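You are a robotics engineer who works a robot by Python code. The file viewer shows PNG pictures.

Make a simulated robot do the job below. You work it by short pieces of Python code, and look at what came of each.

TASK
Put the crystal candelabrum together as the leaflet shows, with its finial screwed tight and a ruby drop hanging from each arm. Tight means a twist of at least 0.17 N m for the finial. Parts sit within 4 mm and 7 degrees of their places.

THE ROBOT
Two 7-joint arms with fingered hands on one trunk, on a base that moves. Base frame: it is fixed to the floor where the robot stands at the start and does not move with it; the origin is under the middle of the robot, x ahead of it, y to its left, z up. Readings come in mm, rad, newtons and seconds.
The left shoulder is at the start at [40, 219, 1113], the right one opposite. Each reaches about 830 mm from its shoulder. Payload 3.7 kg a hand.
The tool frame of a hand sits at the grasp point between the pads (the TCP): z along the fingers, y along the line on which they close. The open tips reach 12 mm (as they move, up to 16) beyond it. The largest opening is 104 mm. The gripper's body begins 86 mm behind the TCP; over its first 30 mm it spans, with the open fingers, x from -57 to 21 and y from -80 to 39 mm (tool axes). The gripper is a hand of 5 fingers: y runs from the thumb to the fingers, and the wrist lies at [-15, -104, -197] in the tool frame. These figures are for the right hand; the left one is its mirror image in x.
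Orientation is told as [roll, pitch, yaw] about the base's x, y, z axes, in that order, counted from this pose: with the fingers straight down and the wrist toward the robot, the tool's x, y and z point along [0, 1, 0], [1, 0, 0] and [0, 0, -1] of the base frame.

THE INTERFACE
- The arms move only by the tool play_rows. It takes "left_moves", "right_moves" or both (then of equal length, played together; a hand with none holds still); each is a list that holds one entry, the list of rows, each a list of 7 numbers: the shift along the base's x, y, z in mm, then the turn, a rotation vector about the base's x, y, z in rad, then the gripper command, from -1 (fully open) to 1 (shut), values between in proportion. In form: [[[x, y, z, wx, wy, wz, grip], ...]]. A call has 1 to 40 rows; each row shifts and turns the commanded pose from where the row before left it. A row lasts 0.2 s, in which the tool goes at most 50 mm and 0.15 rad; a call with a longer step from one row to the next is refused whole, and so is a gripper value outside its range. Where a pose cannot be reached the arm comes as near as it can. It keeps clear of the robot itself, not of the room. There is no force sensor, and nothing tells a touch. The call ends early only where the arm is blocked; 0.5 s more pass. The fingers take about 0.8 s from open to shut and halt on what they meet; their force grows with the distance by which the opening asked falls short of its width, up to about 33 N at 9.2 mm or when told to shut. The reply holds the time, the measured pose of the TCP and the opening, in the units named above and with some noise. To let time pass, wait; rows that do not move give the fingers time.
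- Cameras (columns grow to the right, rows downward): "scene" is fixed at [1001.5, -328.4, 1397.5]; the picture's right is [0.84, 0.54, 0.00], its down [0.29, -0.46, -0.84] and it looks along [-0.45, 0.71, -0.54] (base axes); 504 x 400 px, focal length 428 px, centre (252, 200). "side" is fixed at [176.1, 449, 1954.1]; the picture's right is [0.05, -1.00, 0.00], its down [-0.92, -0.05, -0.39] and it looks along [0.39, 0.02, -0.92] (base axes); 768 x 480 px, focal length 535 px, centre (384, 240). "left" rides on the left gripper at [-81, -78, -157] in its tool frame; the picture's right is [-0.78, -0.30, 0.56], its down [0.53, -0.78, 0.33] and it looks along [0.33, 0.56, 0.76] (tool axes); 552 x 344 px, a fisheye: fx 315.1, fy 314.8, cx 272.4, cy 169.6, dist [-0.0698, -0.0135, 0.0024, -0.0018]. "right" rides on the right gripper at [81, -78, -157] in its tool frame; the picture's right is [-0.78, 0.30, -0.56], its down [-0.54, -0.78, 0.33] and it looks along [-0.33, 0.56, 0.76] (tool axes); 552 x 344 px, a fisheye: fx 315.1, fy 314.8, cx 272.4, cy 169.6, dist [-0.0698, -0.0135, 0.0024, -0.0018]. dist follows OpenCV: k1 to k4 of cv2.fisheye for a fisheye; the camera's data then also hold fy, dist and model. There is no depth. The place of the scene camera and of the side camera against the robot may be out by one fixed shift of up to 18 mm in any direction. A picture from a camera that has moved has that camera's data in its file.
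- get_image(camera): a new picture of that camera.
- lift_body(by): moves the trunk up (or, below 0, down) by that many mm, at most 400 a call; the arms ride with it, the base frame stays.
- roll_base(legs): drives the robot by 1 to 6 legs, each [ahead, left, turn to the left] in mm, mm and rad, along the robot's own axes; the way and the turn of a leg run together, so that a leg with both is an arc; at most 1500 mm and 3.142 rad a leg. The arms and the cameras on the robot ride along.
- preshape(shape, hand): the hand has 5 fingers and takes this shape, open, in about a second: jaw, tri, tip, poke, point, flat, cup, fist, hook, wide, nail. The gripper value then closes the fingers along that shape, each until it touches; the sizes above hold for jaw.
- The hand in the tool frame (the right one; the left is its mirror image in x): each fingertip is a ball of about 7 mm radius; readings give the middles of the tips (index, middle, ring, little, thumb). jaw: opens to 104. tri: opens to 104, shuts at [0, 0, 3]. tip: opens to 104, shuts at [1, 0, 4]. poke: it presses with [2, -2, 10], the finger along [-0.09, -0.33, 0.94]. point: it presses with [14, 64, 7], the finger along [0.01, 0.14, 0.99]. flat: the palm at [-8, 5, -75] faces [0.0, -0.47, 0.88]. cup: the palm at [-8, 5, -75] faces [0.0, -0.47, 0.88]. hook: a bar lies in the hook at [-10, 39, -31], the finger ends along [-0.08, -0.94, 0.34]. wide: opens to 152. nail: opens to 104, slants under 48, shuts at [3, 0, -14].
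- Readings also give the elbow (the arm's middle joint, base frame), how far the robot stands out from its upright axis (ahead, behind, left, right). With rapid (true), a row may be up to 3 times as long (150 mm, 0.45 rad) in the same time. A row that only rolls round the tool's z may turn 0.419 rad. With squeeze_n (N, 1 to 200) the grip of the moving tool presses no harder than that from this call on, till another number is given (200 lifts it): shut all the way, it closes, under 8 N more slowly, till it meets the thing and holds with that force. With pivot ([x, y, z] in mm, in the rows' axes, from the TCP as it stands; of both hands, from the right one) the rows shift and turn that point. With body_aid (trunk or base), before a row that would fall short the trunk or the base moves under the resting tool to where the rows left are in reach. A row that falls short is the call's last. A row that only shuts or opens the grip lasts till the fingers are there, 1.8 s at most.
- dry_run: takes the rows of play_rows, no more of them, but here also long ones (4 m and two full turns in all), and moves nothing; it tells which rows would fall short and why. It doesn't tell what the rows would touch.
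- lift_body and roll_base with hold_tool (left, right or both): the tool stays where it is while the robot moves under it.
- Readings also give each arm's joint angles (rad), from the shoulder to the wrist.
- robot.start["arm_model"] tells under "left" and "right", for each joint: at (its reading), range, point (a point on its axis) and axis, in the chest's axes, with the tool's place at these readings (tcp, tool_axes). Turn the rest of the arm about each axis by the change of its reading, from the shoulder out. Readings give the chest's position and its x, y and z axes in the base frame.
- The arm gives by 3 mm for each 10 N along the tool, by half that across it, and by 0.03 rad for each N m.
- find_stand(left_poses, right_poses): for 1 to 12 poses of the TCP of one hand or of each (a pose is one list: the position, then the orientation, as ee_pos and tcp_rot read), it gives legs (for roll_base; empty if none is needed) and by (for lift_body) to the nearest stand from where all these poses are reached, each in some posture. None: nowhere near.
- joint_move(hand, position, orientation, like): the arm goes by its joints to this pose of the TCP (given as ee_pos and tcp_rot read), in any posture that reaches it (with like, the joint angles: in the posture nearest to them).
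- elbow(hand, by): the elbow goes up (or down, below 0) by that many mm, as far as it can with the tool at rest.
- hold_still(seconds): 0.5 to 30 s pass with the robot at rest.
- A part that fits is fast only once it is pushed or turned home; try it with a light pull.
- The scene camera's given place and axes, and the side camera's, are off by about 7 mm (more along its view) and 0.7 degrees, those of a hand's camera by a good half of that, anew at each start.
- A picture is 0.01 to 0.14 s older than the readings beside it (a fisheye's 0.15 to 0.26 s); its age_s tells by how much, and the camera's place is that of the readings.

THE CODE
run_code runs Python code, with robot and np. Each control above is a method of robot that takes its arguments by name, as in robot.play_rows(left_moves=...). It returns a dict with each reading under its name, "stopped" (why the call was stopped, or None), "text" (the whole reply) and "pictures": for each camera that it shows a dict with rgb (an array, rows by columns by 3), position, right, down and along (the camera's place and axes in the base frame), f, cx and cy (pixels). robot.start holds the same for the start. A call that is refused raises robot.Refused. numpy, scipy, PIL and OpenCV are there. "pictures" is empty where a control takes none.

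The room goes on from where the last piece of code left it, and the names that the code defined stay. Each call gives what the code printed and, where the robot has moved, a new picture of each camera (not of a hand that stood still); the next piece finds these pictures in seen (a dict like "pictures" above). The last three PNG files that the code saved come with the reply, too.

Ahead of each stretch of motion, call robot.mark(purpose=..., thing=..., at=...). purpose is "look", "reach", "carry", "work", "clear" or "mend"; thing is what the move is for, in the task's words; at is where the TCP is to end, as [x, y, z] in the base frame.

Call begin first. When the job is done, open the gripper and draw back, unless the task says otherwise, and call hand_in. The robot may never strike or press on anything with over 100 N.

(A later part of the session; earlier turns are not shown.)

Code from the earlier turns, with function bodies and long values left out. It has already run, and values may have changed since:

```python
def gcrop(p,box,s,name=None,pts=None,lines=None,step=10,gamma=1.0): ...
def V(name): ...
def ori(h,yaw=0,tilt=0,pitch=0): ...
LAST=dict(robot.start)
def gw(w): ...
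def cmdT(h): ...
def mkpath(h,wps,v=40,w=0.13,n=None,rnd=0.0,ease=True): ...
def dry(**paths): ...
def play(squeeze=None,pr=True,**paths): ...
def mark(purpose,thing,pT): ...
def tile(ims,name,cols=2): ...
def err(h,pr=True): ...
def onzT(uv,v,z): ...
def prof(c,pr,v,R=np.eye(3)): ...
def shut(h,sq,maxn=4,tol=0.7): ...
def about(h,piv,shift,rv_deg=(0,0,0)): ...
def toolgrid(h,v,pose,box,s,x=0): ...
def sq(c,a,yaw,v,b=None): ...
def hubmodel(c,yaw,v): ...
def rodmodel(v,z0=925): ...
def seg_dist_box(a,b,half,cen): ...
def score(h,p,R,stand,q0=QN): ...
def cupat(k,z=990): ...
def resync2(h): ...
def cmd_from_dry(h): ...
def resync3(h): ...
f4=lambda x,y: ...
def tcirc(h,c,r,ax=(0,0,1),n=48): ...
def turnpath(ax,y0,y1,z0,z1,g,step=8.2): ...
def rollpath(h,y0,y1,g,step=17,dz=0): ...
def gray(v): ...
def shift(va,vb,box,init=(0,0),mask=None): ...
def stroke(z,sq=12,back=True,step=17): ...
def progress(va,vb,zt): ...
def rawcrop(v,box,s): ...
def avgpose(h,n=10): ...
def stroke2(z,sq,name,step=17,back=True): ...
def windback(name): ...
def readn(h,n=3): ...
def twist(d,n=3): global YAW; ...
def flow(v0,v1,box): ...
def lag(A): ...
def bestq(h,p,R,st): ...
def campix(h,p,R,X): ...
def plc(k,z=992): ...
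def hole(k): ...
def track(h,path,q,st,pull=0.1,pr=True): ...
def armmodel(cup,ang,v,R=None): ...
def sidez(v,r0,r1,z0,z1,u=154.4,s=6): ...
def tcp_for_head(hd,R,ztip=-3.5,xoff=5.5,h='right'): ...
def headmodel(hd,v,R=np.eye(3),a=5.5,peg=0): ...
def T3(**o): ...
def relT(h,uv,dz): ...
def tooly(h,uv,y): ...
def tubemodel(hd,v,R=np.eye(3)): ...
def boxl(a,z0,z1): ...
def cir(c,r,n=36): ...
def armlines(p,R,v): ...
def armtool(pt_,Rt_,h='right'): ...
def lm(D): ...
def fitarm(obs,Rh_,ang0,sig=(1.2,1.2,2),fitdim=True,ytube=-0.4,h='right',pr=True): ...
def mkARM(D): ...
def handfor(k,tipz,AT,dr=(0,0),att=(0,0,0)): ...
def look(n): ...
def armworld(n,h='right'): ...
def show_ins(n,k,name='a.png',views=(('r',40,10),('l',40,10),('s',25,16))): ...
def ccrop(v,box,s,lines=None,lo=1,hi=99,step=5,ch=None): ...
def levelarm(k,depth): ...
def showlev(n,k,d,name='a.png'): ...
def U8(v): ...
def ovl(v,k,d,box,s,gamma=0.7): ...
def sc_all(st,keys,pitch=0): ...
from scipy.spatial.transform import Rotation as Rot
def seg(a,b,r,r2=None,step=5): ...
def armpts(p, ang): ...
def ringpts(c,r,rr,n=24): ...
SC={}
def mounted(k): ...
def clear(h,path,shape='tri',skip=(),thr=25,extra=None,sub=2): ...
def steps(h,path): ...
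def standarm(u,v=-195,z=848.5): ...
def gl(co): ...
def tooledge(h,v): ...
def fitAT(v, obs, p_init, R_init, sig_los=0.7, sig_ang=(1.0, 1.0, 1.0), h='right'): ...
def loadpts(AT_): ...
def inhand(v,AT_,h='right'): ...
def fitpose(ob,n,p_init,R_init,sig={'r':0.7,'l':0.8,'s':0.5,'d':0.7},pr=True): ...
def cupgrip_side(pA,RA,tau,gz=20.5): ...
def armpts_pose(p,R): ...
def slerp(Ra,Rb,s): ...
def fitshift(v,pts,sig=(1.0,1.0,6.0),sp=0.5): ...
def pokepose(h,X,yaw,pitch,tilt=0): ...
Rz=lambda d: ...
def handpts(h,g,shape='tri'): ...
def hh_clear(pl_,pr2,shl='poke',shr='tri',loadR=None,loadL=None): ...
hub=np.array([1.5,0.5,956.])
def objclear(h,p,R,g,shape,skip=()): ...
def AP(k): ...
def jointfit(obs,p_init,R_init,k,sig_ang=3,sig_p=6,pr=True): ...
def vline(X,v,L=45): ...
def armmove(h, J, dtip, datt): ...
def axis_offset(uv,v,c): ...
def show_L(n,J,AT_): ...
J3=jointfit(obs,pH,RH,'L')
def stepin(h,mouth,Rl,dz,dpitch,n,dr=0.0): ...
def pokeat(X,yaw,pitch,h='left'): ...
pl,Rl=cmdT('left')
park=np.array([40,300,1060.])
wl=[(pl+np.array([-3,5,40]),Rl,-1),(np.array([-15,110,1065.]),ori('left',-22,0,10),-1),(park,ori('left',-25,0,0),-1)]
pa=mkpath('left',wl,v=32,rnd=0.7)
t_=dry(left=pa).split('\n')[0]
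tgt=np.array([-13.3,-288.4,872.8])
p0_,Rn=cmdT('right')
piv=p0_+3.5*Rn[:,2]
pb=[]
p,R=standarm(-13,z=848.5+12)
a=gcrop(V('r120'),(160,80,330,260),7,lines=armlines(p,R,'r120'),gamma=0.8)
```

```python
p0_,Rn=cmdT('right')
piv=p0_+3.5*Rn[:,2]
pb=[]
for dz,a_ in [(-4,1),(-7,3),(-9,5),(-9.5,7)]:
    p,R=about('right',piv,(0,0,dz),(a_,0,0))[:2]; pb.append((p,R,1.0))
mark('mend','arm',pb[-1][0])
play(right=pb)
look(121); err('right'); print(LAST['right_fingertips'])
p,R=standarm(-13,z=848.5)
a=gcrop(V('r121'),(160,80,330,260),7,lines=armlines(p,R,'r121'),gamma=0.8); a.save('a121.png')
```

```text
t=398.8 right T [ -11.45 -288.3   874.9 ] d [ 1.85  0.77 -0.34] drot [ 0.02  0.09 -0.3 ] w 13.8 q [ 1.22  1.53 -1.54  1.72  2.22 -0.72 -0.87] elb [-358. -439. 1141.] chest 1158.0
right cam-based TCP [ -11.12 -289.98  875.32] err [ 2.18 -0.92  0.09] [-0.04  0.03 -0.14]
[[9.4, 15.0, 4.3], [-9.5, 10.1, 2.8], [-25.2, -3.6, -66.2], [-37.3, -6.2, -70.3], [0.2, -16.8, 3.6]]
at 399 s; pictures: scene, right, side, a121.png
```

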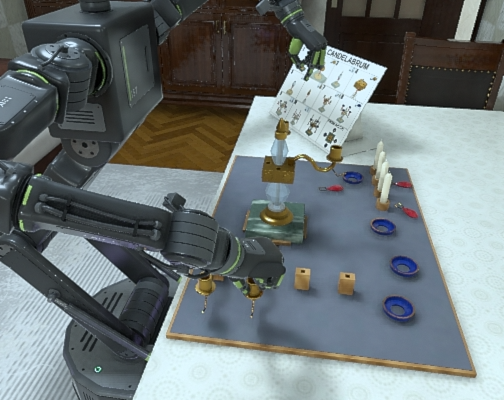

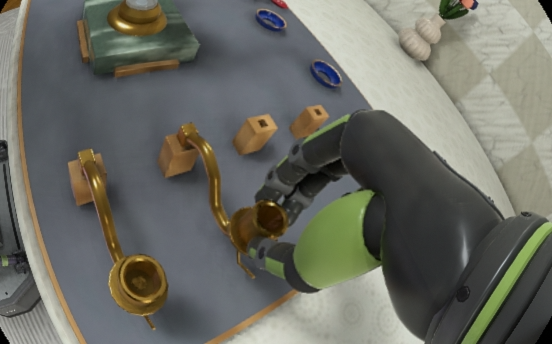

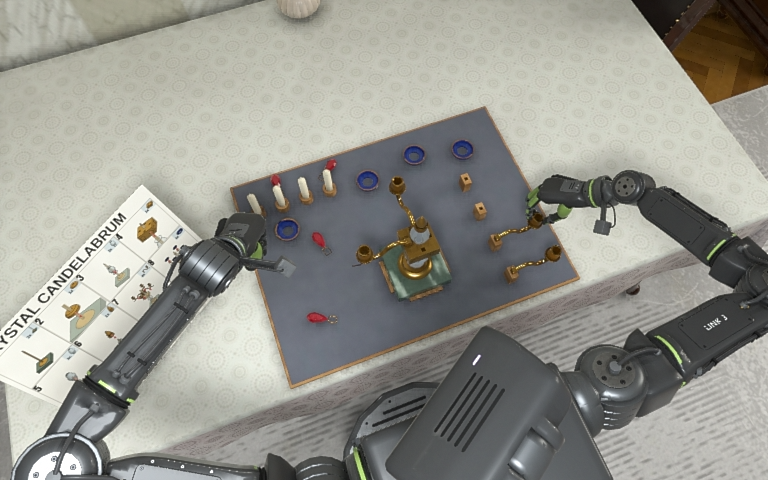

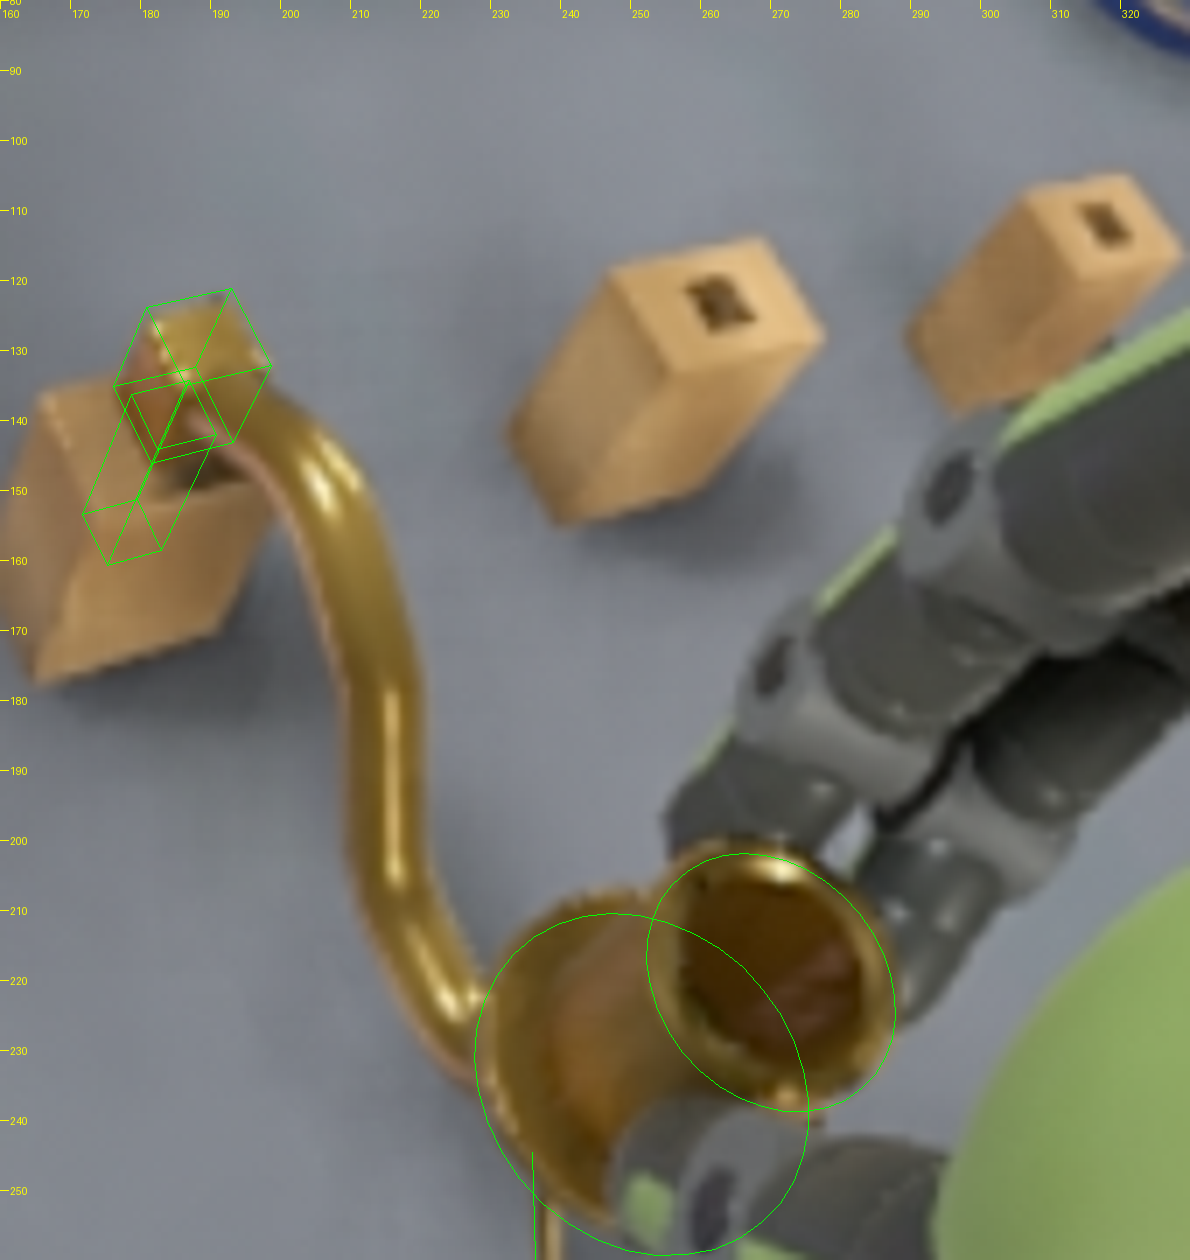

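```python
p0_,Rn=cmdT('right')
pb=[(p0_+np.array(d),Rn,1.0) for d in [(-0.5,-0.8,1),(-0.8,-1.2,3),(-0.8,-1.2,6)]]
mark('carry','arm',pb[-1][0])
play(right=pb)
look(122); err('right'); print(LAST['right_fingertips'])
p,R=standarm(-13,z=848.5)
a=gcrop(V('r122'),(160,80,330,260),7,lines=armlines(p,R,'r122'),gamma=0.8); a.save('a122.png')
```

```text
t=399.7 right T [ -12.93 -288.17  878.7 ] d [ 1.17  2.1  -2.54] drot [-0.12  0.34 -0.18] w 13.7 q [ 1.22  1.54 -1.54  1.73  2.2  -0.73 -0.85] elb [-361. -436. 1143.] chest 1158.3
right cam-based TCP [ -13.41 -288.03  878.76] err [ 0.69  2.23 -2.48] [-0.15  0.25 -0.17]
[[9.4, 15.0, 4.3], [-9.5, 10.1, 2.8], [-25.2, -3.6, -66.2], [-37.3, -6.2, -70.3], [0.5, -16.5, 2.2]]
at 400 s; pictures: scene, right, side, a122.png
```

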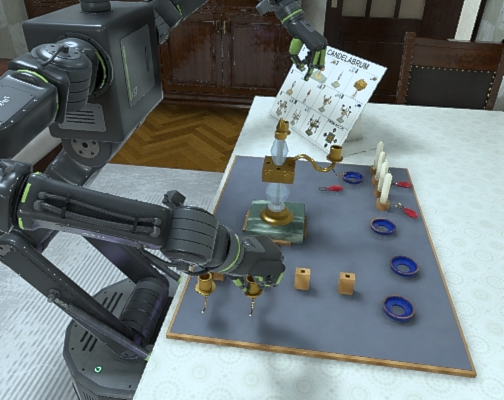

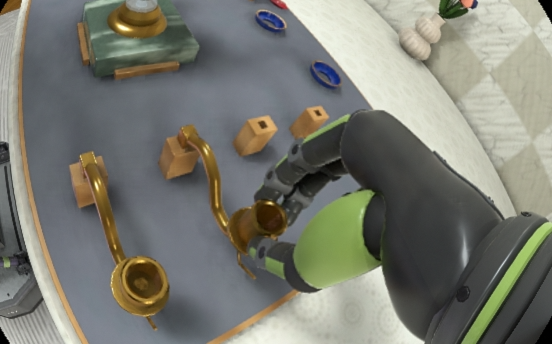

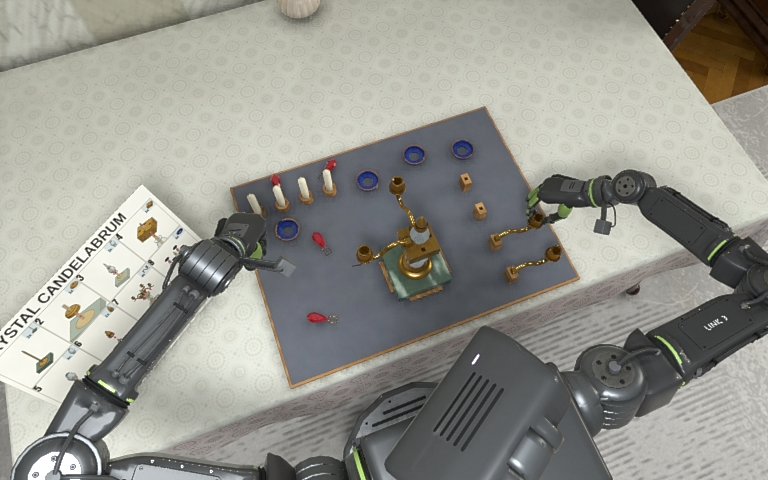

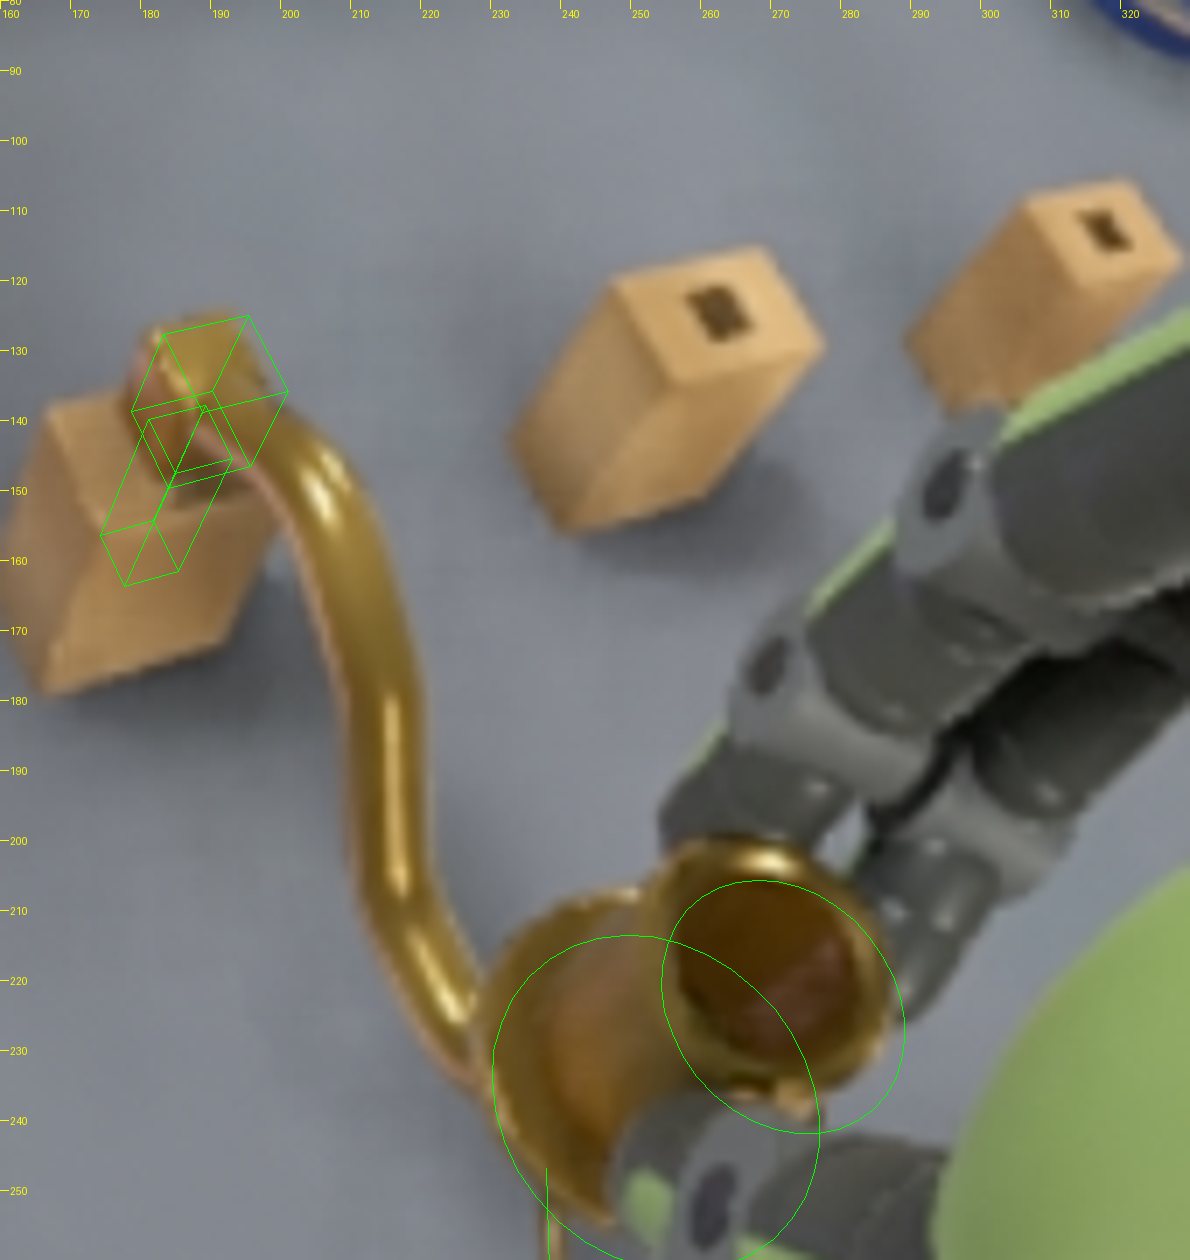

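```python
p0_,Rn=cmdT('right')
g=gw(42)
rel=[(p0_+np.array([0.6,1,-5]),Rn,gw(22)),(p0_+np.array([0.8,1.2,-6]),Rn,gw(36)),(p0_+np.array([0.8,1.2,-4]),Rn,g)]
pre=np.array([-13.2,-214.5,884.]); Rg=ori('right',0,-6)
wr=[(p0_+np.array([0,-1,22]),slerp(Rn,Rg,0.1),g),(np.array([-13,-250,903.]),slerp(Rn,Rg,0.6),gw(34)),(pre,Rg,gw(30))]
pb=mkpath('right',wr,v=18,w=0.12,rnd=0.7)
pb=rel+[(p,R,g_ if i>2 else g) for i,(p,R,g_) in enumerate(pb)]
print(steps('right',pb)); clear('right',pb[2:],thr=20); t_=dry(right=pb).split('\n')[0]; print(t_)
if t_.startswith('every'):
    mark('mend','arm',pre)
    play(right=pb)
    look(123); err('right')
    p,R=standarm(-13)
    a=gcrop(V('r123'),(170,170,320,290),9,lines=armlines(p,R,'r123'),gamma=0.8); a.save('a123.png')
```

```text
(15.4, 0.118)
right 10 rows; close: {'arm2': (9.1, 'index', 1)}
every row is in reach
t=403.1 right T [ -12.92 -214.16  884.  ] d [0.28 0.34 0.  ] drot [0.21 0.   0.04] w 28.7 q [ 1.25  1.35 -1.54  2.27  0.71 -1.13  1.09] elb [-309. -427. 1130.] chest 1162.4
right cam-based TCP [ -14.3  -214.31  882.82] err [-1.1   0.19 -1.18] [0.14 0.02 0.04]
at 403 s; pictures: scene, right, side, a123.png
```

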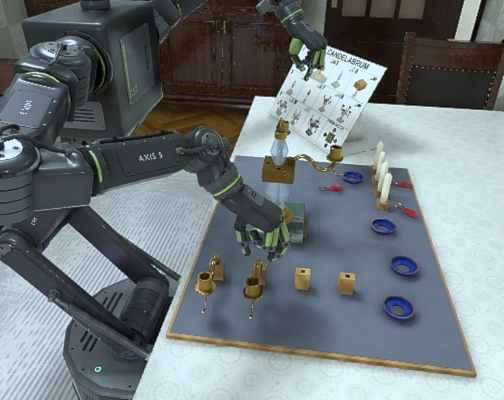

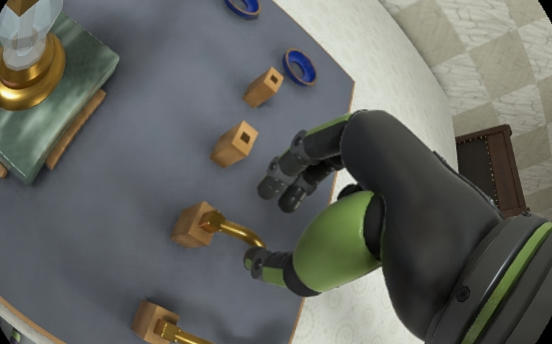

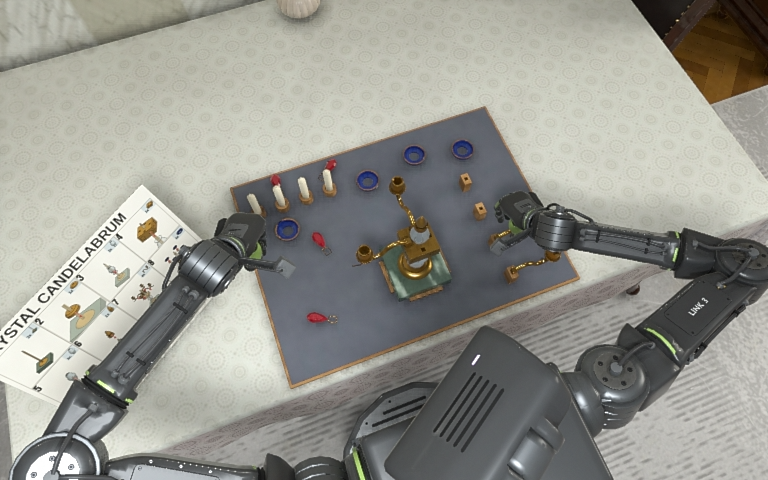

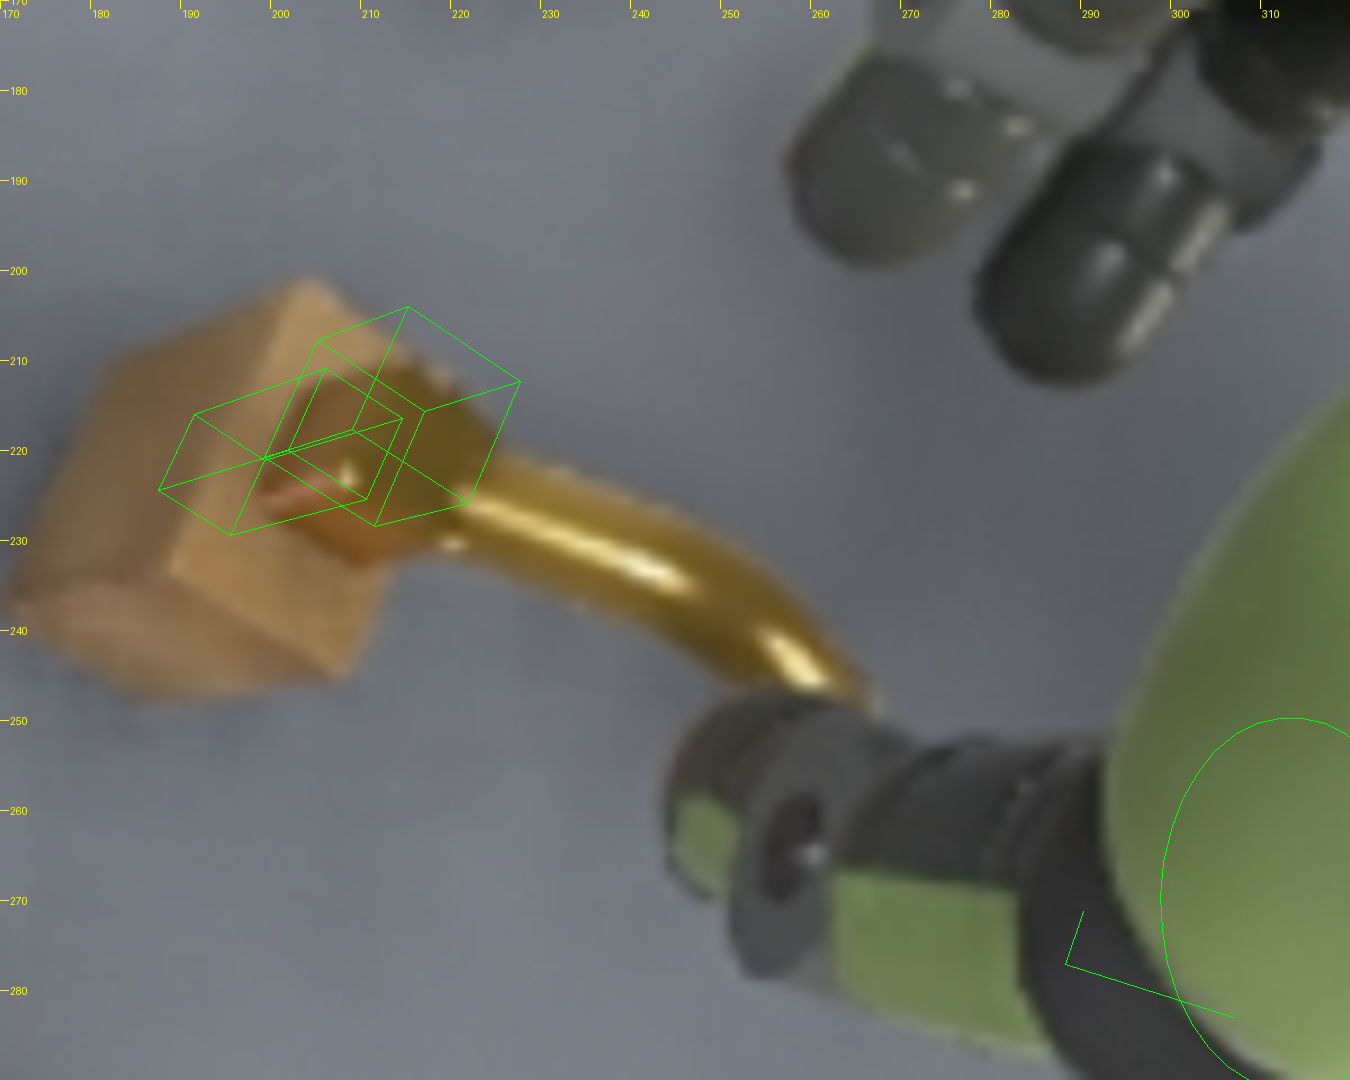

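```python
a=gcrop(V('r123'),(225,55,325,165),8,gamma=0.8,step=5); b=gcrop(V('r123'),(125,290,225,344),8,gamma=0.8,step=5)
c=gcrop(V('r118'),(230,90,330,150),8,gamma=0.8,step=5); d=gcrop(V('r118'),(55,130,155,200),8,gamma=0.8,step=5)
tile([a,b,c,d],'b123.png',2)
```

```text
at 403 s; pictures: b123.png
```

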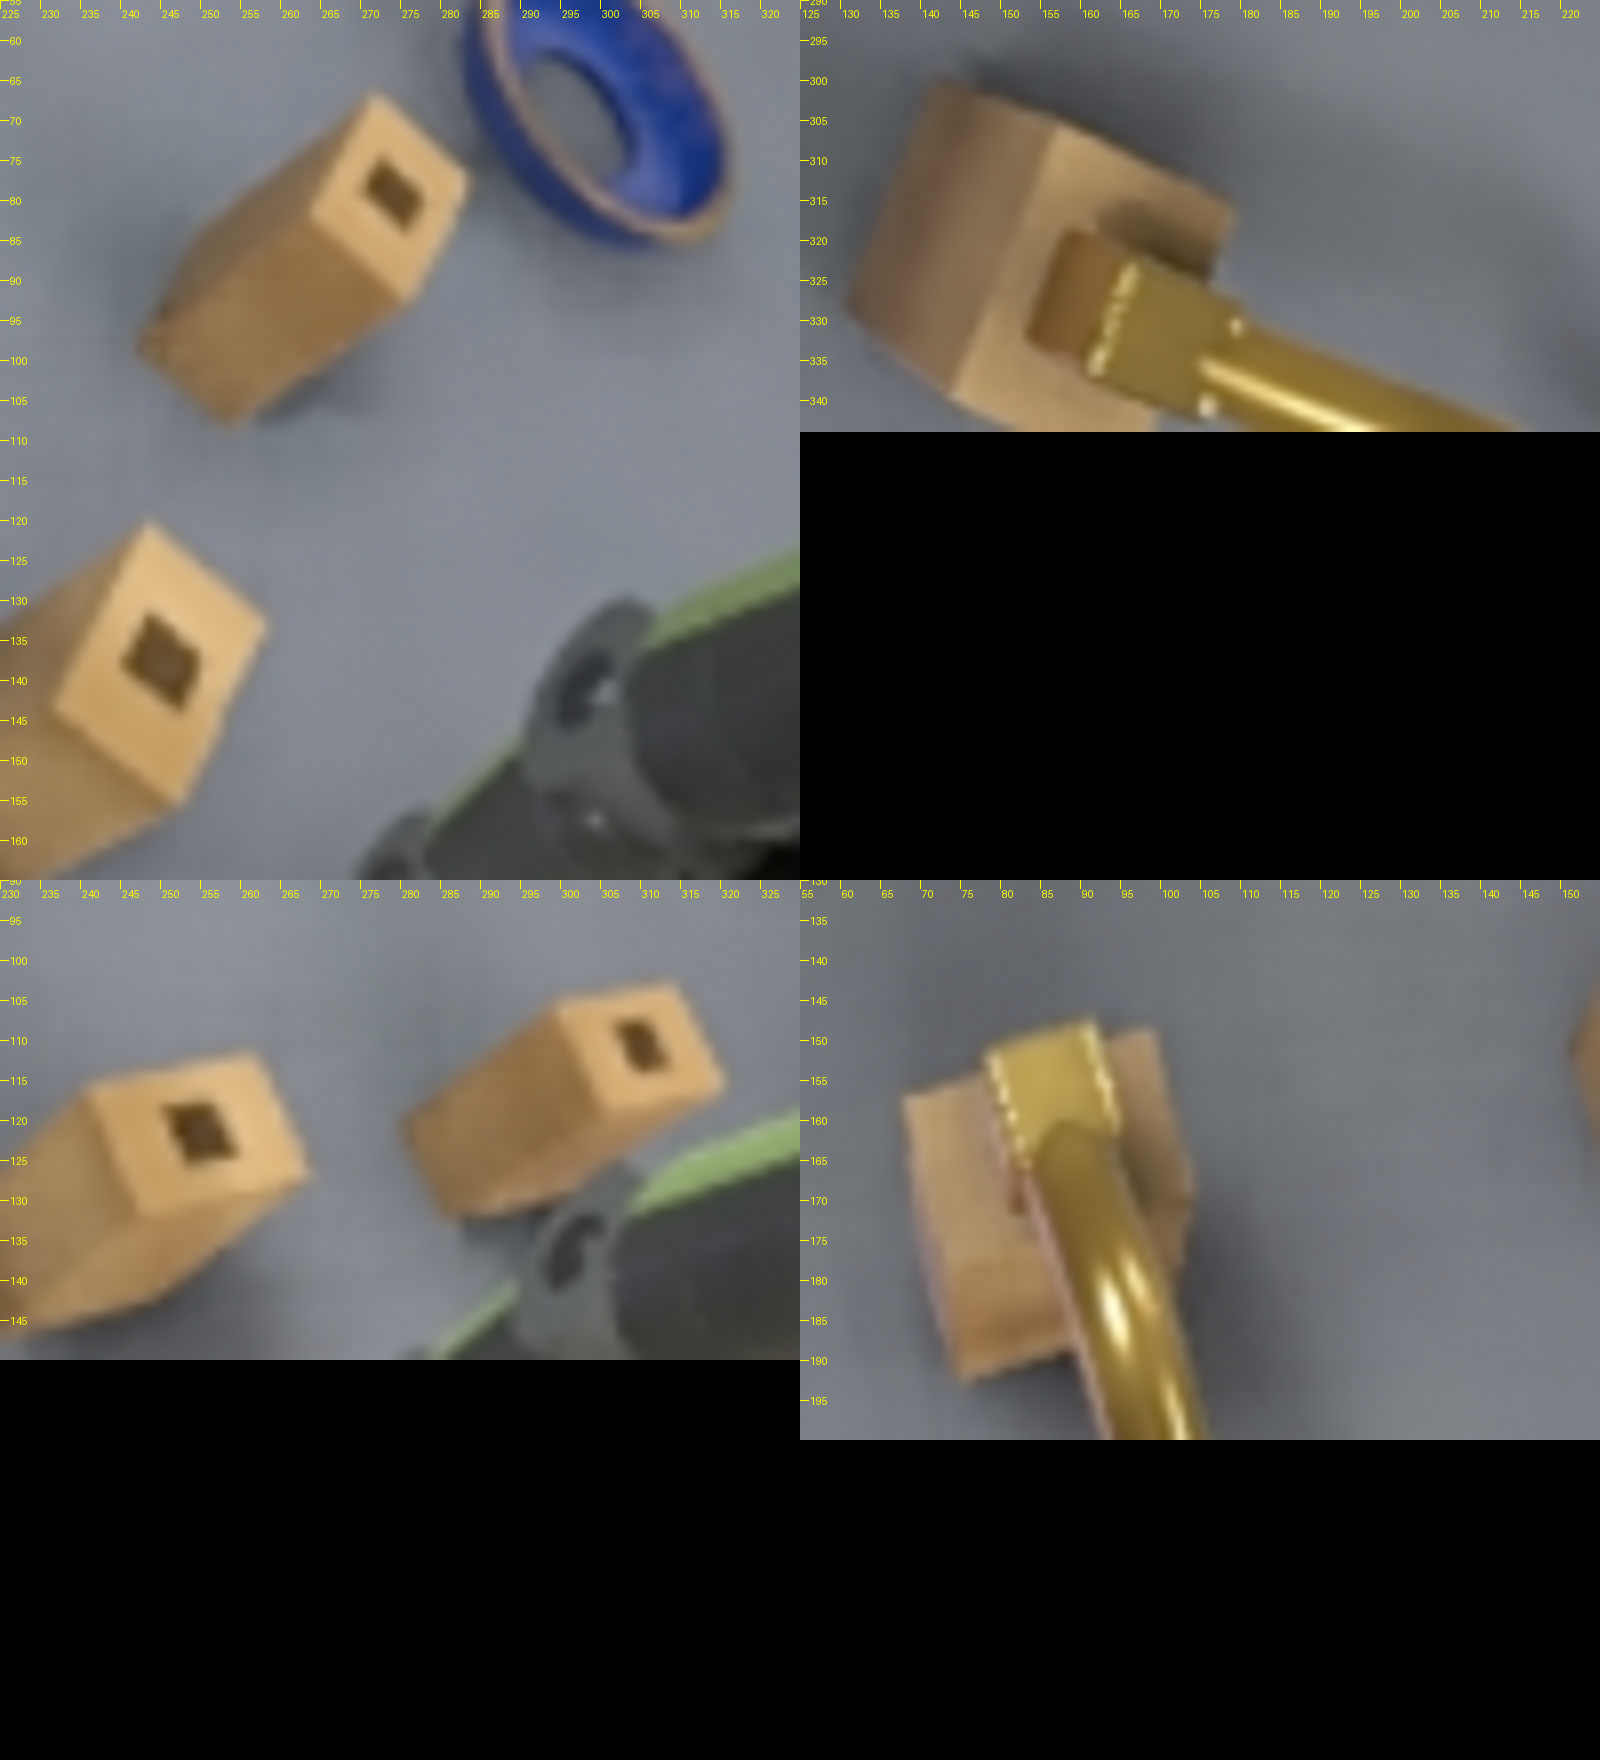

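View /workdir/runs/start0/b123.png

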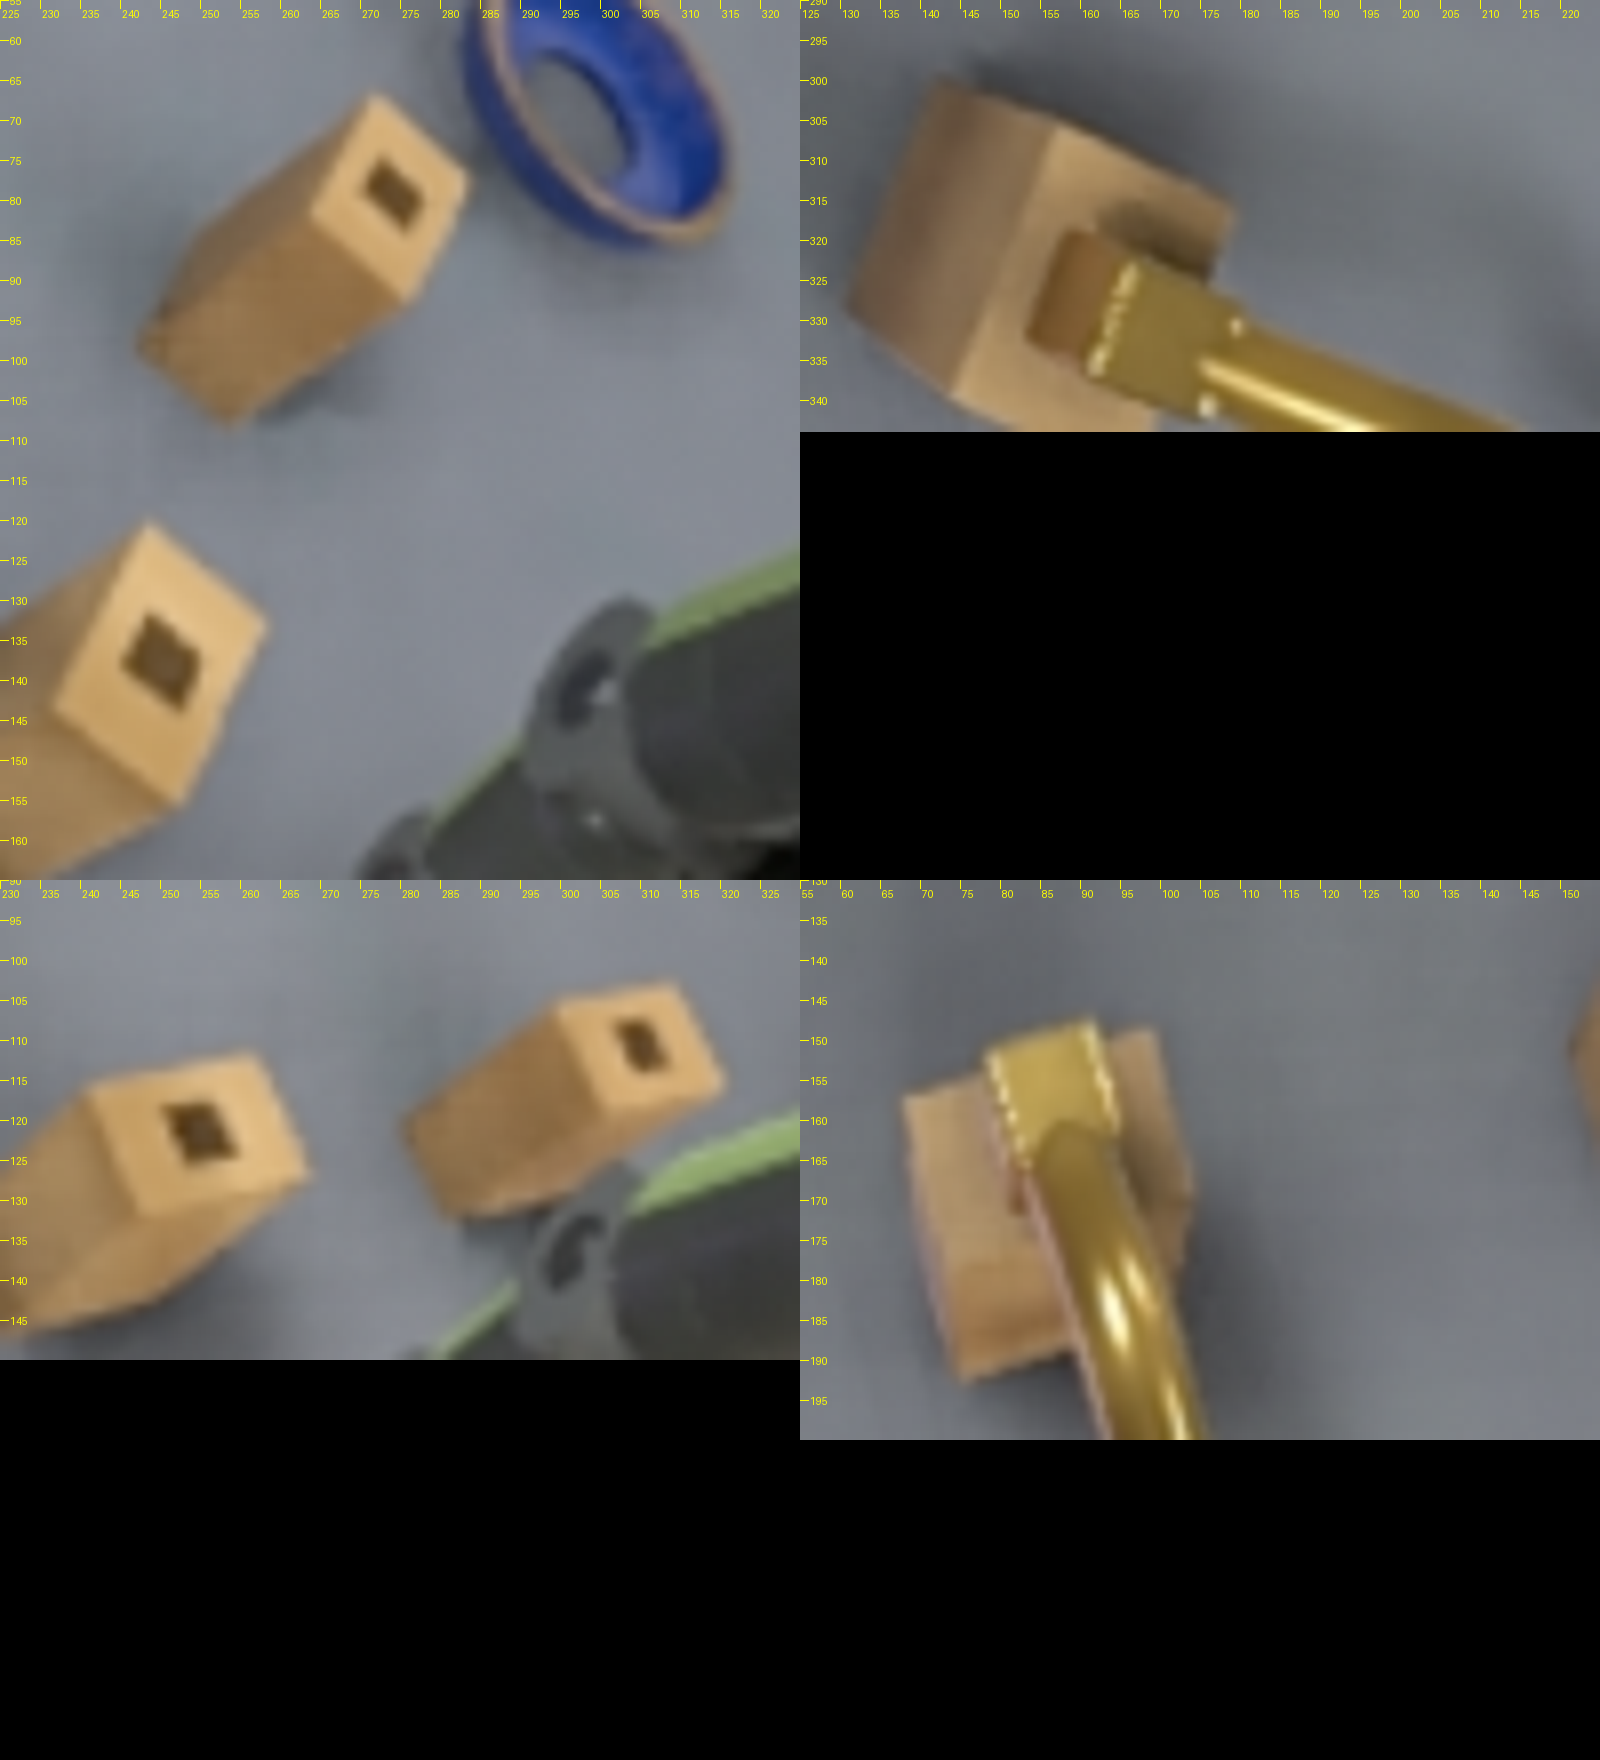

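```python
a=gcrop(V('r100'),(225,115,265,160),10,gamma=0.8,step=5); b=gcrop(V('r100'),(135,295,195,344),10,gamma=0.8,step=5); c=gcrop(V('r101'),(255,100,295,140),10,gamma=0.8,step=5)
tile([a,b,c],'c123.png',3)
for uv0,box in [((245.3,138),(232,120,260,156)),((170.3,332),(150,315,185,343)),((216.3,220.7),(197,208,228,235))]:
    print(uv0,flow('r123','r100',box))
```

```text
(245.3, 138) (array([-1.33,  0.43], dtype=float32), 0.913)
(170.3, 332) (array([-0.99, -4.17], dtype=float32), 0.925)
(216.3, 220.7) (array([-1.05, -1.51], dtype=float32), 0.766)
at 403 s; pictures: c123.png
```

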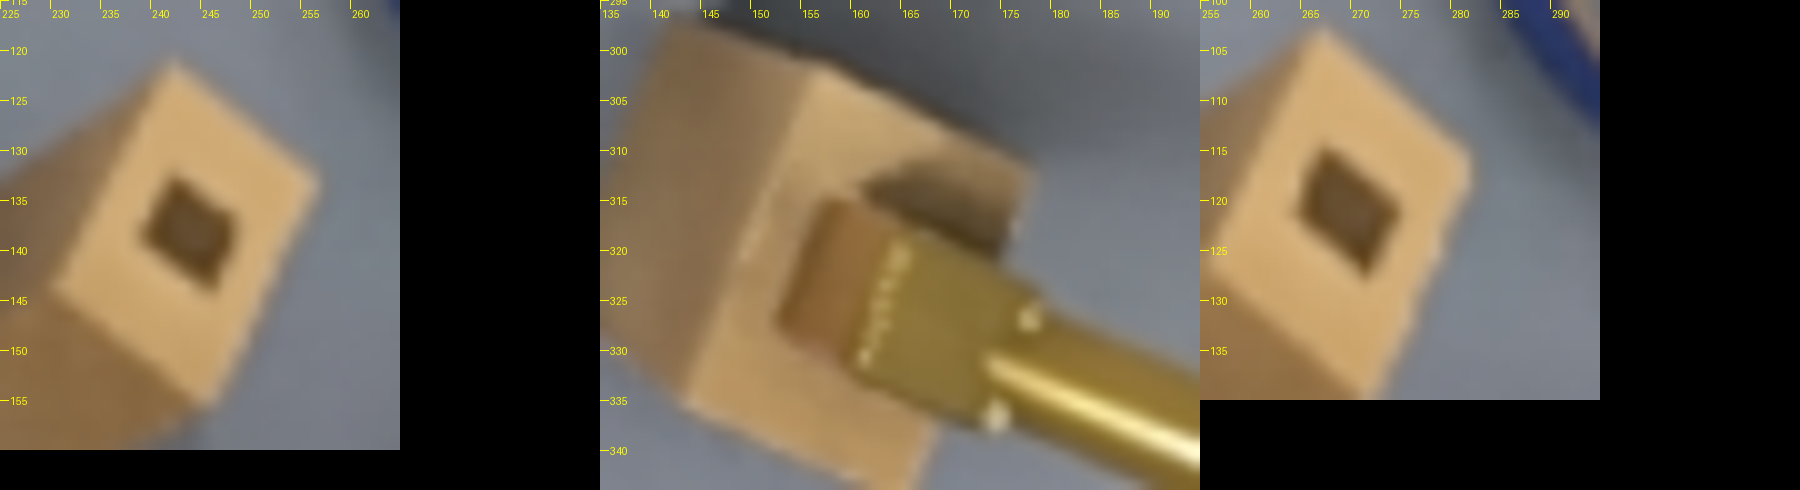

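```python
pts=[]
for uv,fl,z in [((245.3,138),(-1.33,0.43),833),((170.3,332),(-0.99,-4.17),848.5),((216.3,220.7),(-1.4,-1.65),848.5)]:
    X=np.array(onzT(np.array(uv)+fl,'r100',z)); pts.append((X-np.array([84,0,0]),uv)); print(X)
x,r_=fitshift('r123',pts,sig=(8,8,8),sp=0.4); print(x,r_)
head2=pts[2][0]+x; tp,tR=tooledge('right','r123')
print('head in this frame',head2,'hand-head now',tp-head2)
h3=np.array(onzT((242.6,208.3),'r101',848.5)); print('good grip hand-head',tooledge('right','r101')[0]-h3, 'r100',tooledge('right','r100')[0]-(pts[2][0]+[84,0,0]))
```

```text
[ 154.08 -195.06  833.  ]
[ -13.67 -195.68  848.5 ]
[  70.   -195.38  848.5 ]
[-2.47 -0.6  -2.31] [-0.1  0.1  0.2  0.2 -0.1 -0.3 -0.3 -0.1 -0.3]
head in this frame [ -16.46 -195.98  846.19] hand-head now [  2.16 -18.32  36.64]
good grip hand-head [ -0.44 -19.5    4.42] r100 [ -0.02 -17.84  41.2 ]
at 403 s; pictures: none, as the robot has not moved
```

```python
p0_,Rg=cmdT('right')
tgt=p0_+np.array([-2.6,-1.0,-32.7])
mark('reach','arm',tgt)
play(right=mkpath('right',[(tgt,Rg,gw(22))],v=11))
look(124); err('right')
print('vs good grip: head',flow('r101','r124',(222,196,250,224)),'next stand',flow('r101','r124',(255,102,284,138)),'stand',flow('r101','r124',(186,190,225,243)),'prev',flow('r101','r124',(145,303,190,343)))
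a=gcrop(V('r124'),(185,180,305,260),7,gamma=0.8); b=gcrop(V('r101'),(185,180,305,260),7,gamma=0.8); tile([a,b],'a124.png',2)
```

```text
t=404.6 right T [ -14.17 -214.47  851.1 ] d [ 1.63  1.03 -0.2 ] drot [ 0.04 -0.   -0.08] w 20.4 q [ 1.18  1.33 -1.57  2.23  0.6  -1.08  1.15] elb [-300. -424. 1116.] chest 1162.4
right cam-based TCP [ -15.24 -214.85  850.04] err [ 0.56  0.65 -1.26] [ 0.21 -0.08  0.06]
vs good grip: head (array([ 1.  , -0.08], dtype=float32), 0.8) next stand (array([ 0.15, -0.52], dtype=float32), 0.942) stand (array([-0.17,  0.47], dtype=float32), 0.763) prev (array([0.55, 0.32], dtype=float32), 0.881)
at 405 s; pictures: scene, right, side, a124.png
```

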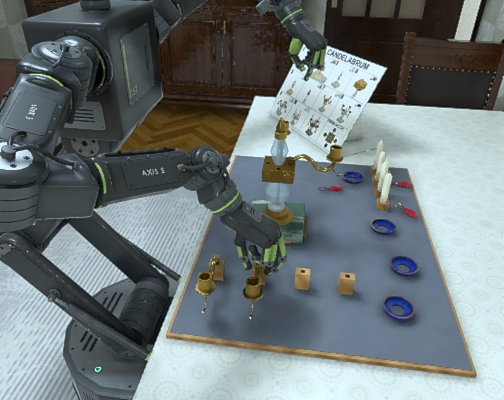

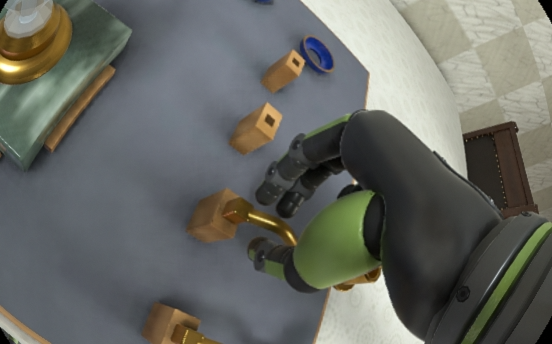

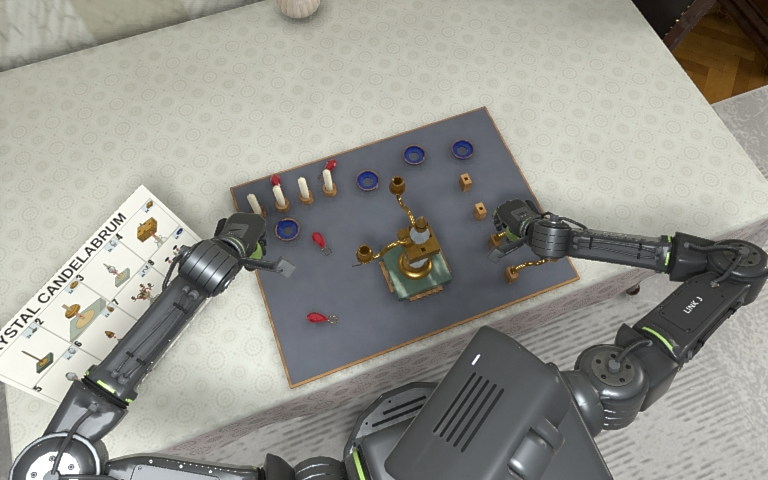

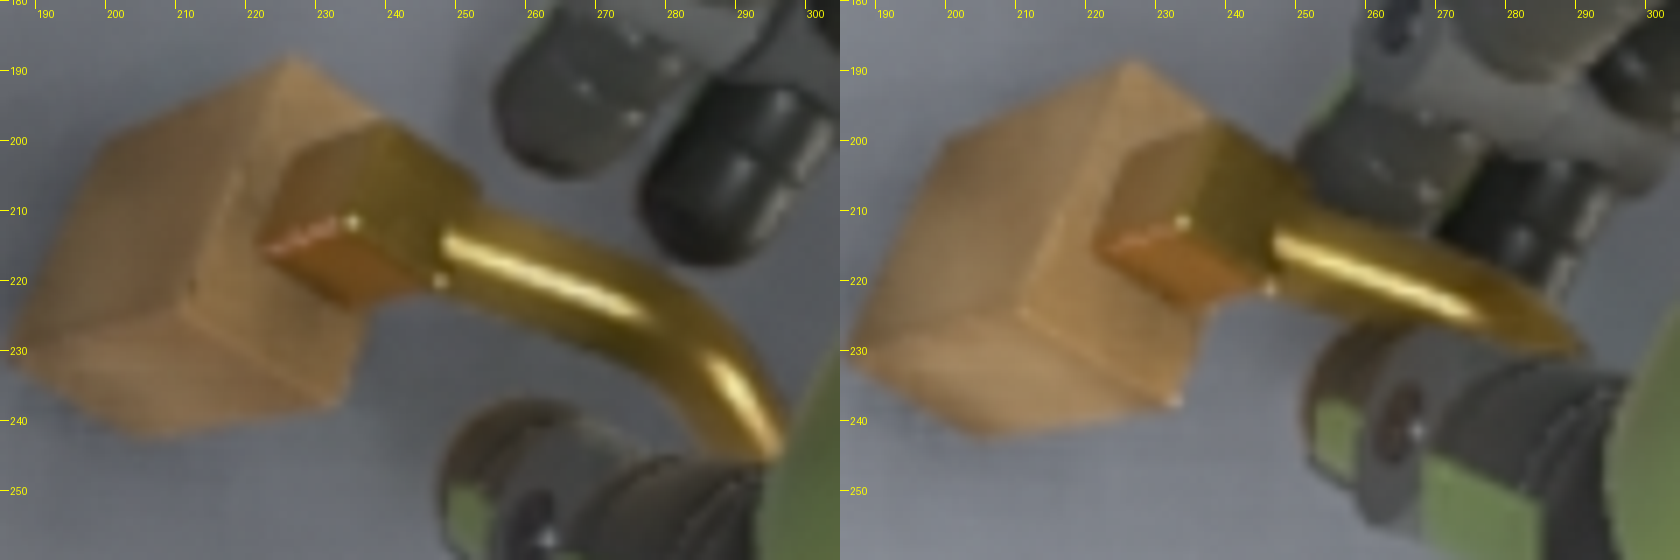

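```python
shut('right',22)
look(125)
ft=LAST['right_fingertips']
ok=ft[0][1]-ft[4][1]>15 and ft[1][1]-ft[4][1]>15
print(ok)
if ok:
    pg,Rg=cmdT('right')
    mark('carry','arm',pg+np.array([0,0,36]))
    play(right=[(pg+np.array([0,0,z]),Rg,1.0) for z in (3,8,14,20,26,32,36)])
    look(126); err('right'); print(LAST['right_fingertips'])
    print('head',flow('r102','r126',(232,198,256,222)),'peg',flow('r102','r126',(205,208,228,226)),'cup',flow('r102','r126',(335,278,380,292)))
    a=gcrop(V('r126'),(195,190,265,235),12,gamma=0.7,step=5); b=gcrop(V('r102'),(195,190,265,235),12,gamma=0.7,step=5)
    c=gcrop(V('r126'),(315,255,385,300),12,gamma=0.7,step=5); d=gcrop(V('r102'),(315,255,385,300),12,gamma=0.7,step=5)
    tile([a,b,c,d],'a126.png',2)
```

```text
widths [1.6, 1.3] [[8.9, 5.5, 3.9], [-9.1, 3.1, 2.6], [-25.0, -5.4, -65.3], [-36.6, -6.5, -69.3], [1.6, -3.9, 0.6]]
t=406.8 right T [ -13.8  -215.84  849.2 ] d [ 2.   -0.34 -2.1 ] drot [ 0.21 -0.06 -0.13] w 1.3 q [ 1.17  1.33 -1.57  2.23  0.6  -1.07  1.15] elb [-300. -424. 1116.] chest 1162.4
False
at 407 s; pictures: scene, right, side
```

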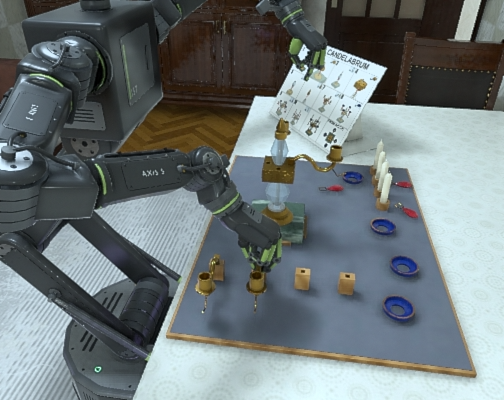

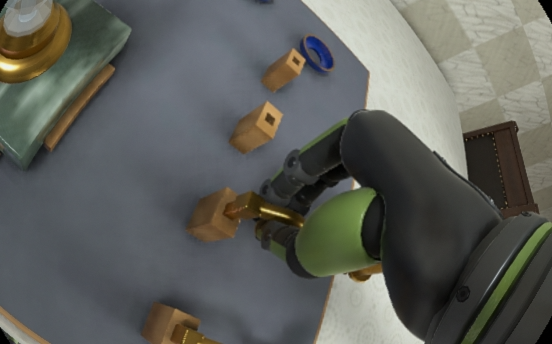

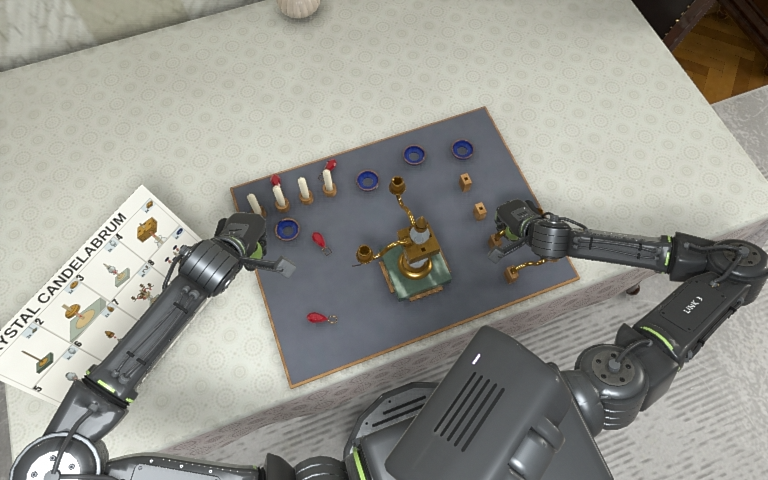

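```python
sh=np.array(onzT((243.5,208.3),'r124',846.2)); print(sh)
p,R=standarm(sh[0],sh[1],846.2+12)
R=Rot.from_euler('x',2,degrees=True).as_matrix()
a=gcrop(V('r125'),(195,175,315,255),8,gamma=0.8,lines=armlines(p,R,'r125'),step=5)
b=gcrop(V('s125'),(235,245,285,315),9,gamma=0.8,lines=armlines(np.array([-13,-195.5,860.5]),R,'s125'),step=5)
tile([a,b],'a125.png',2)
```

```text
[ -14.74 -195.62  846.2 ]
at 407 s; pictures: a125.png
```

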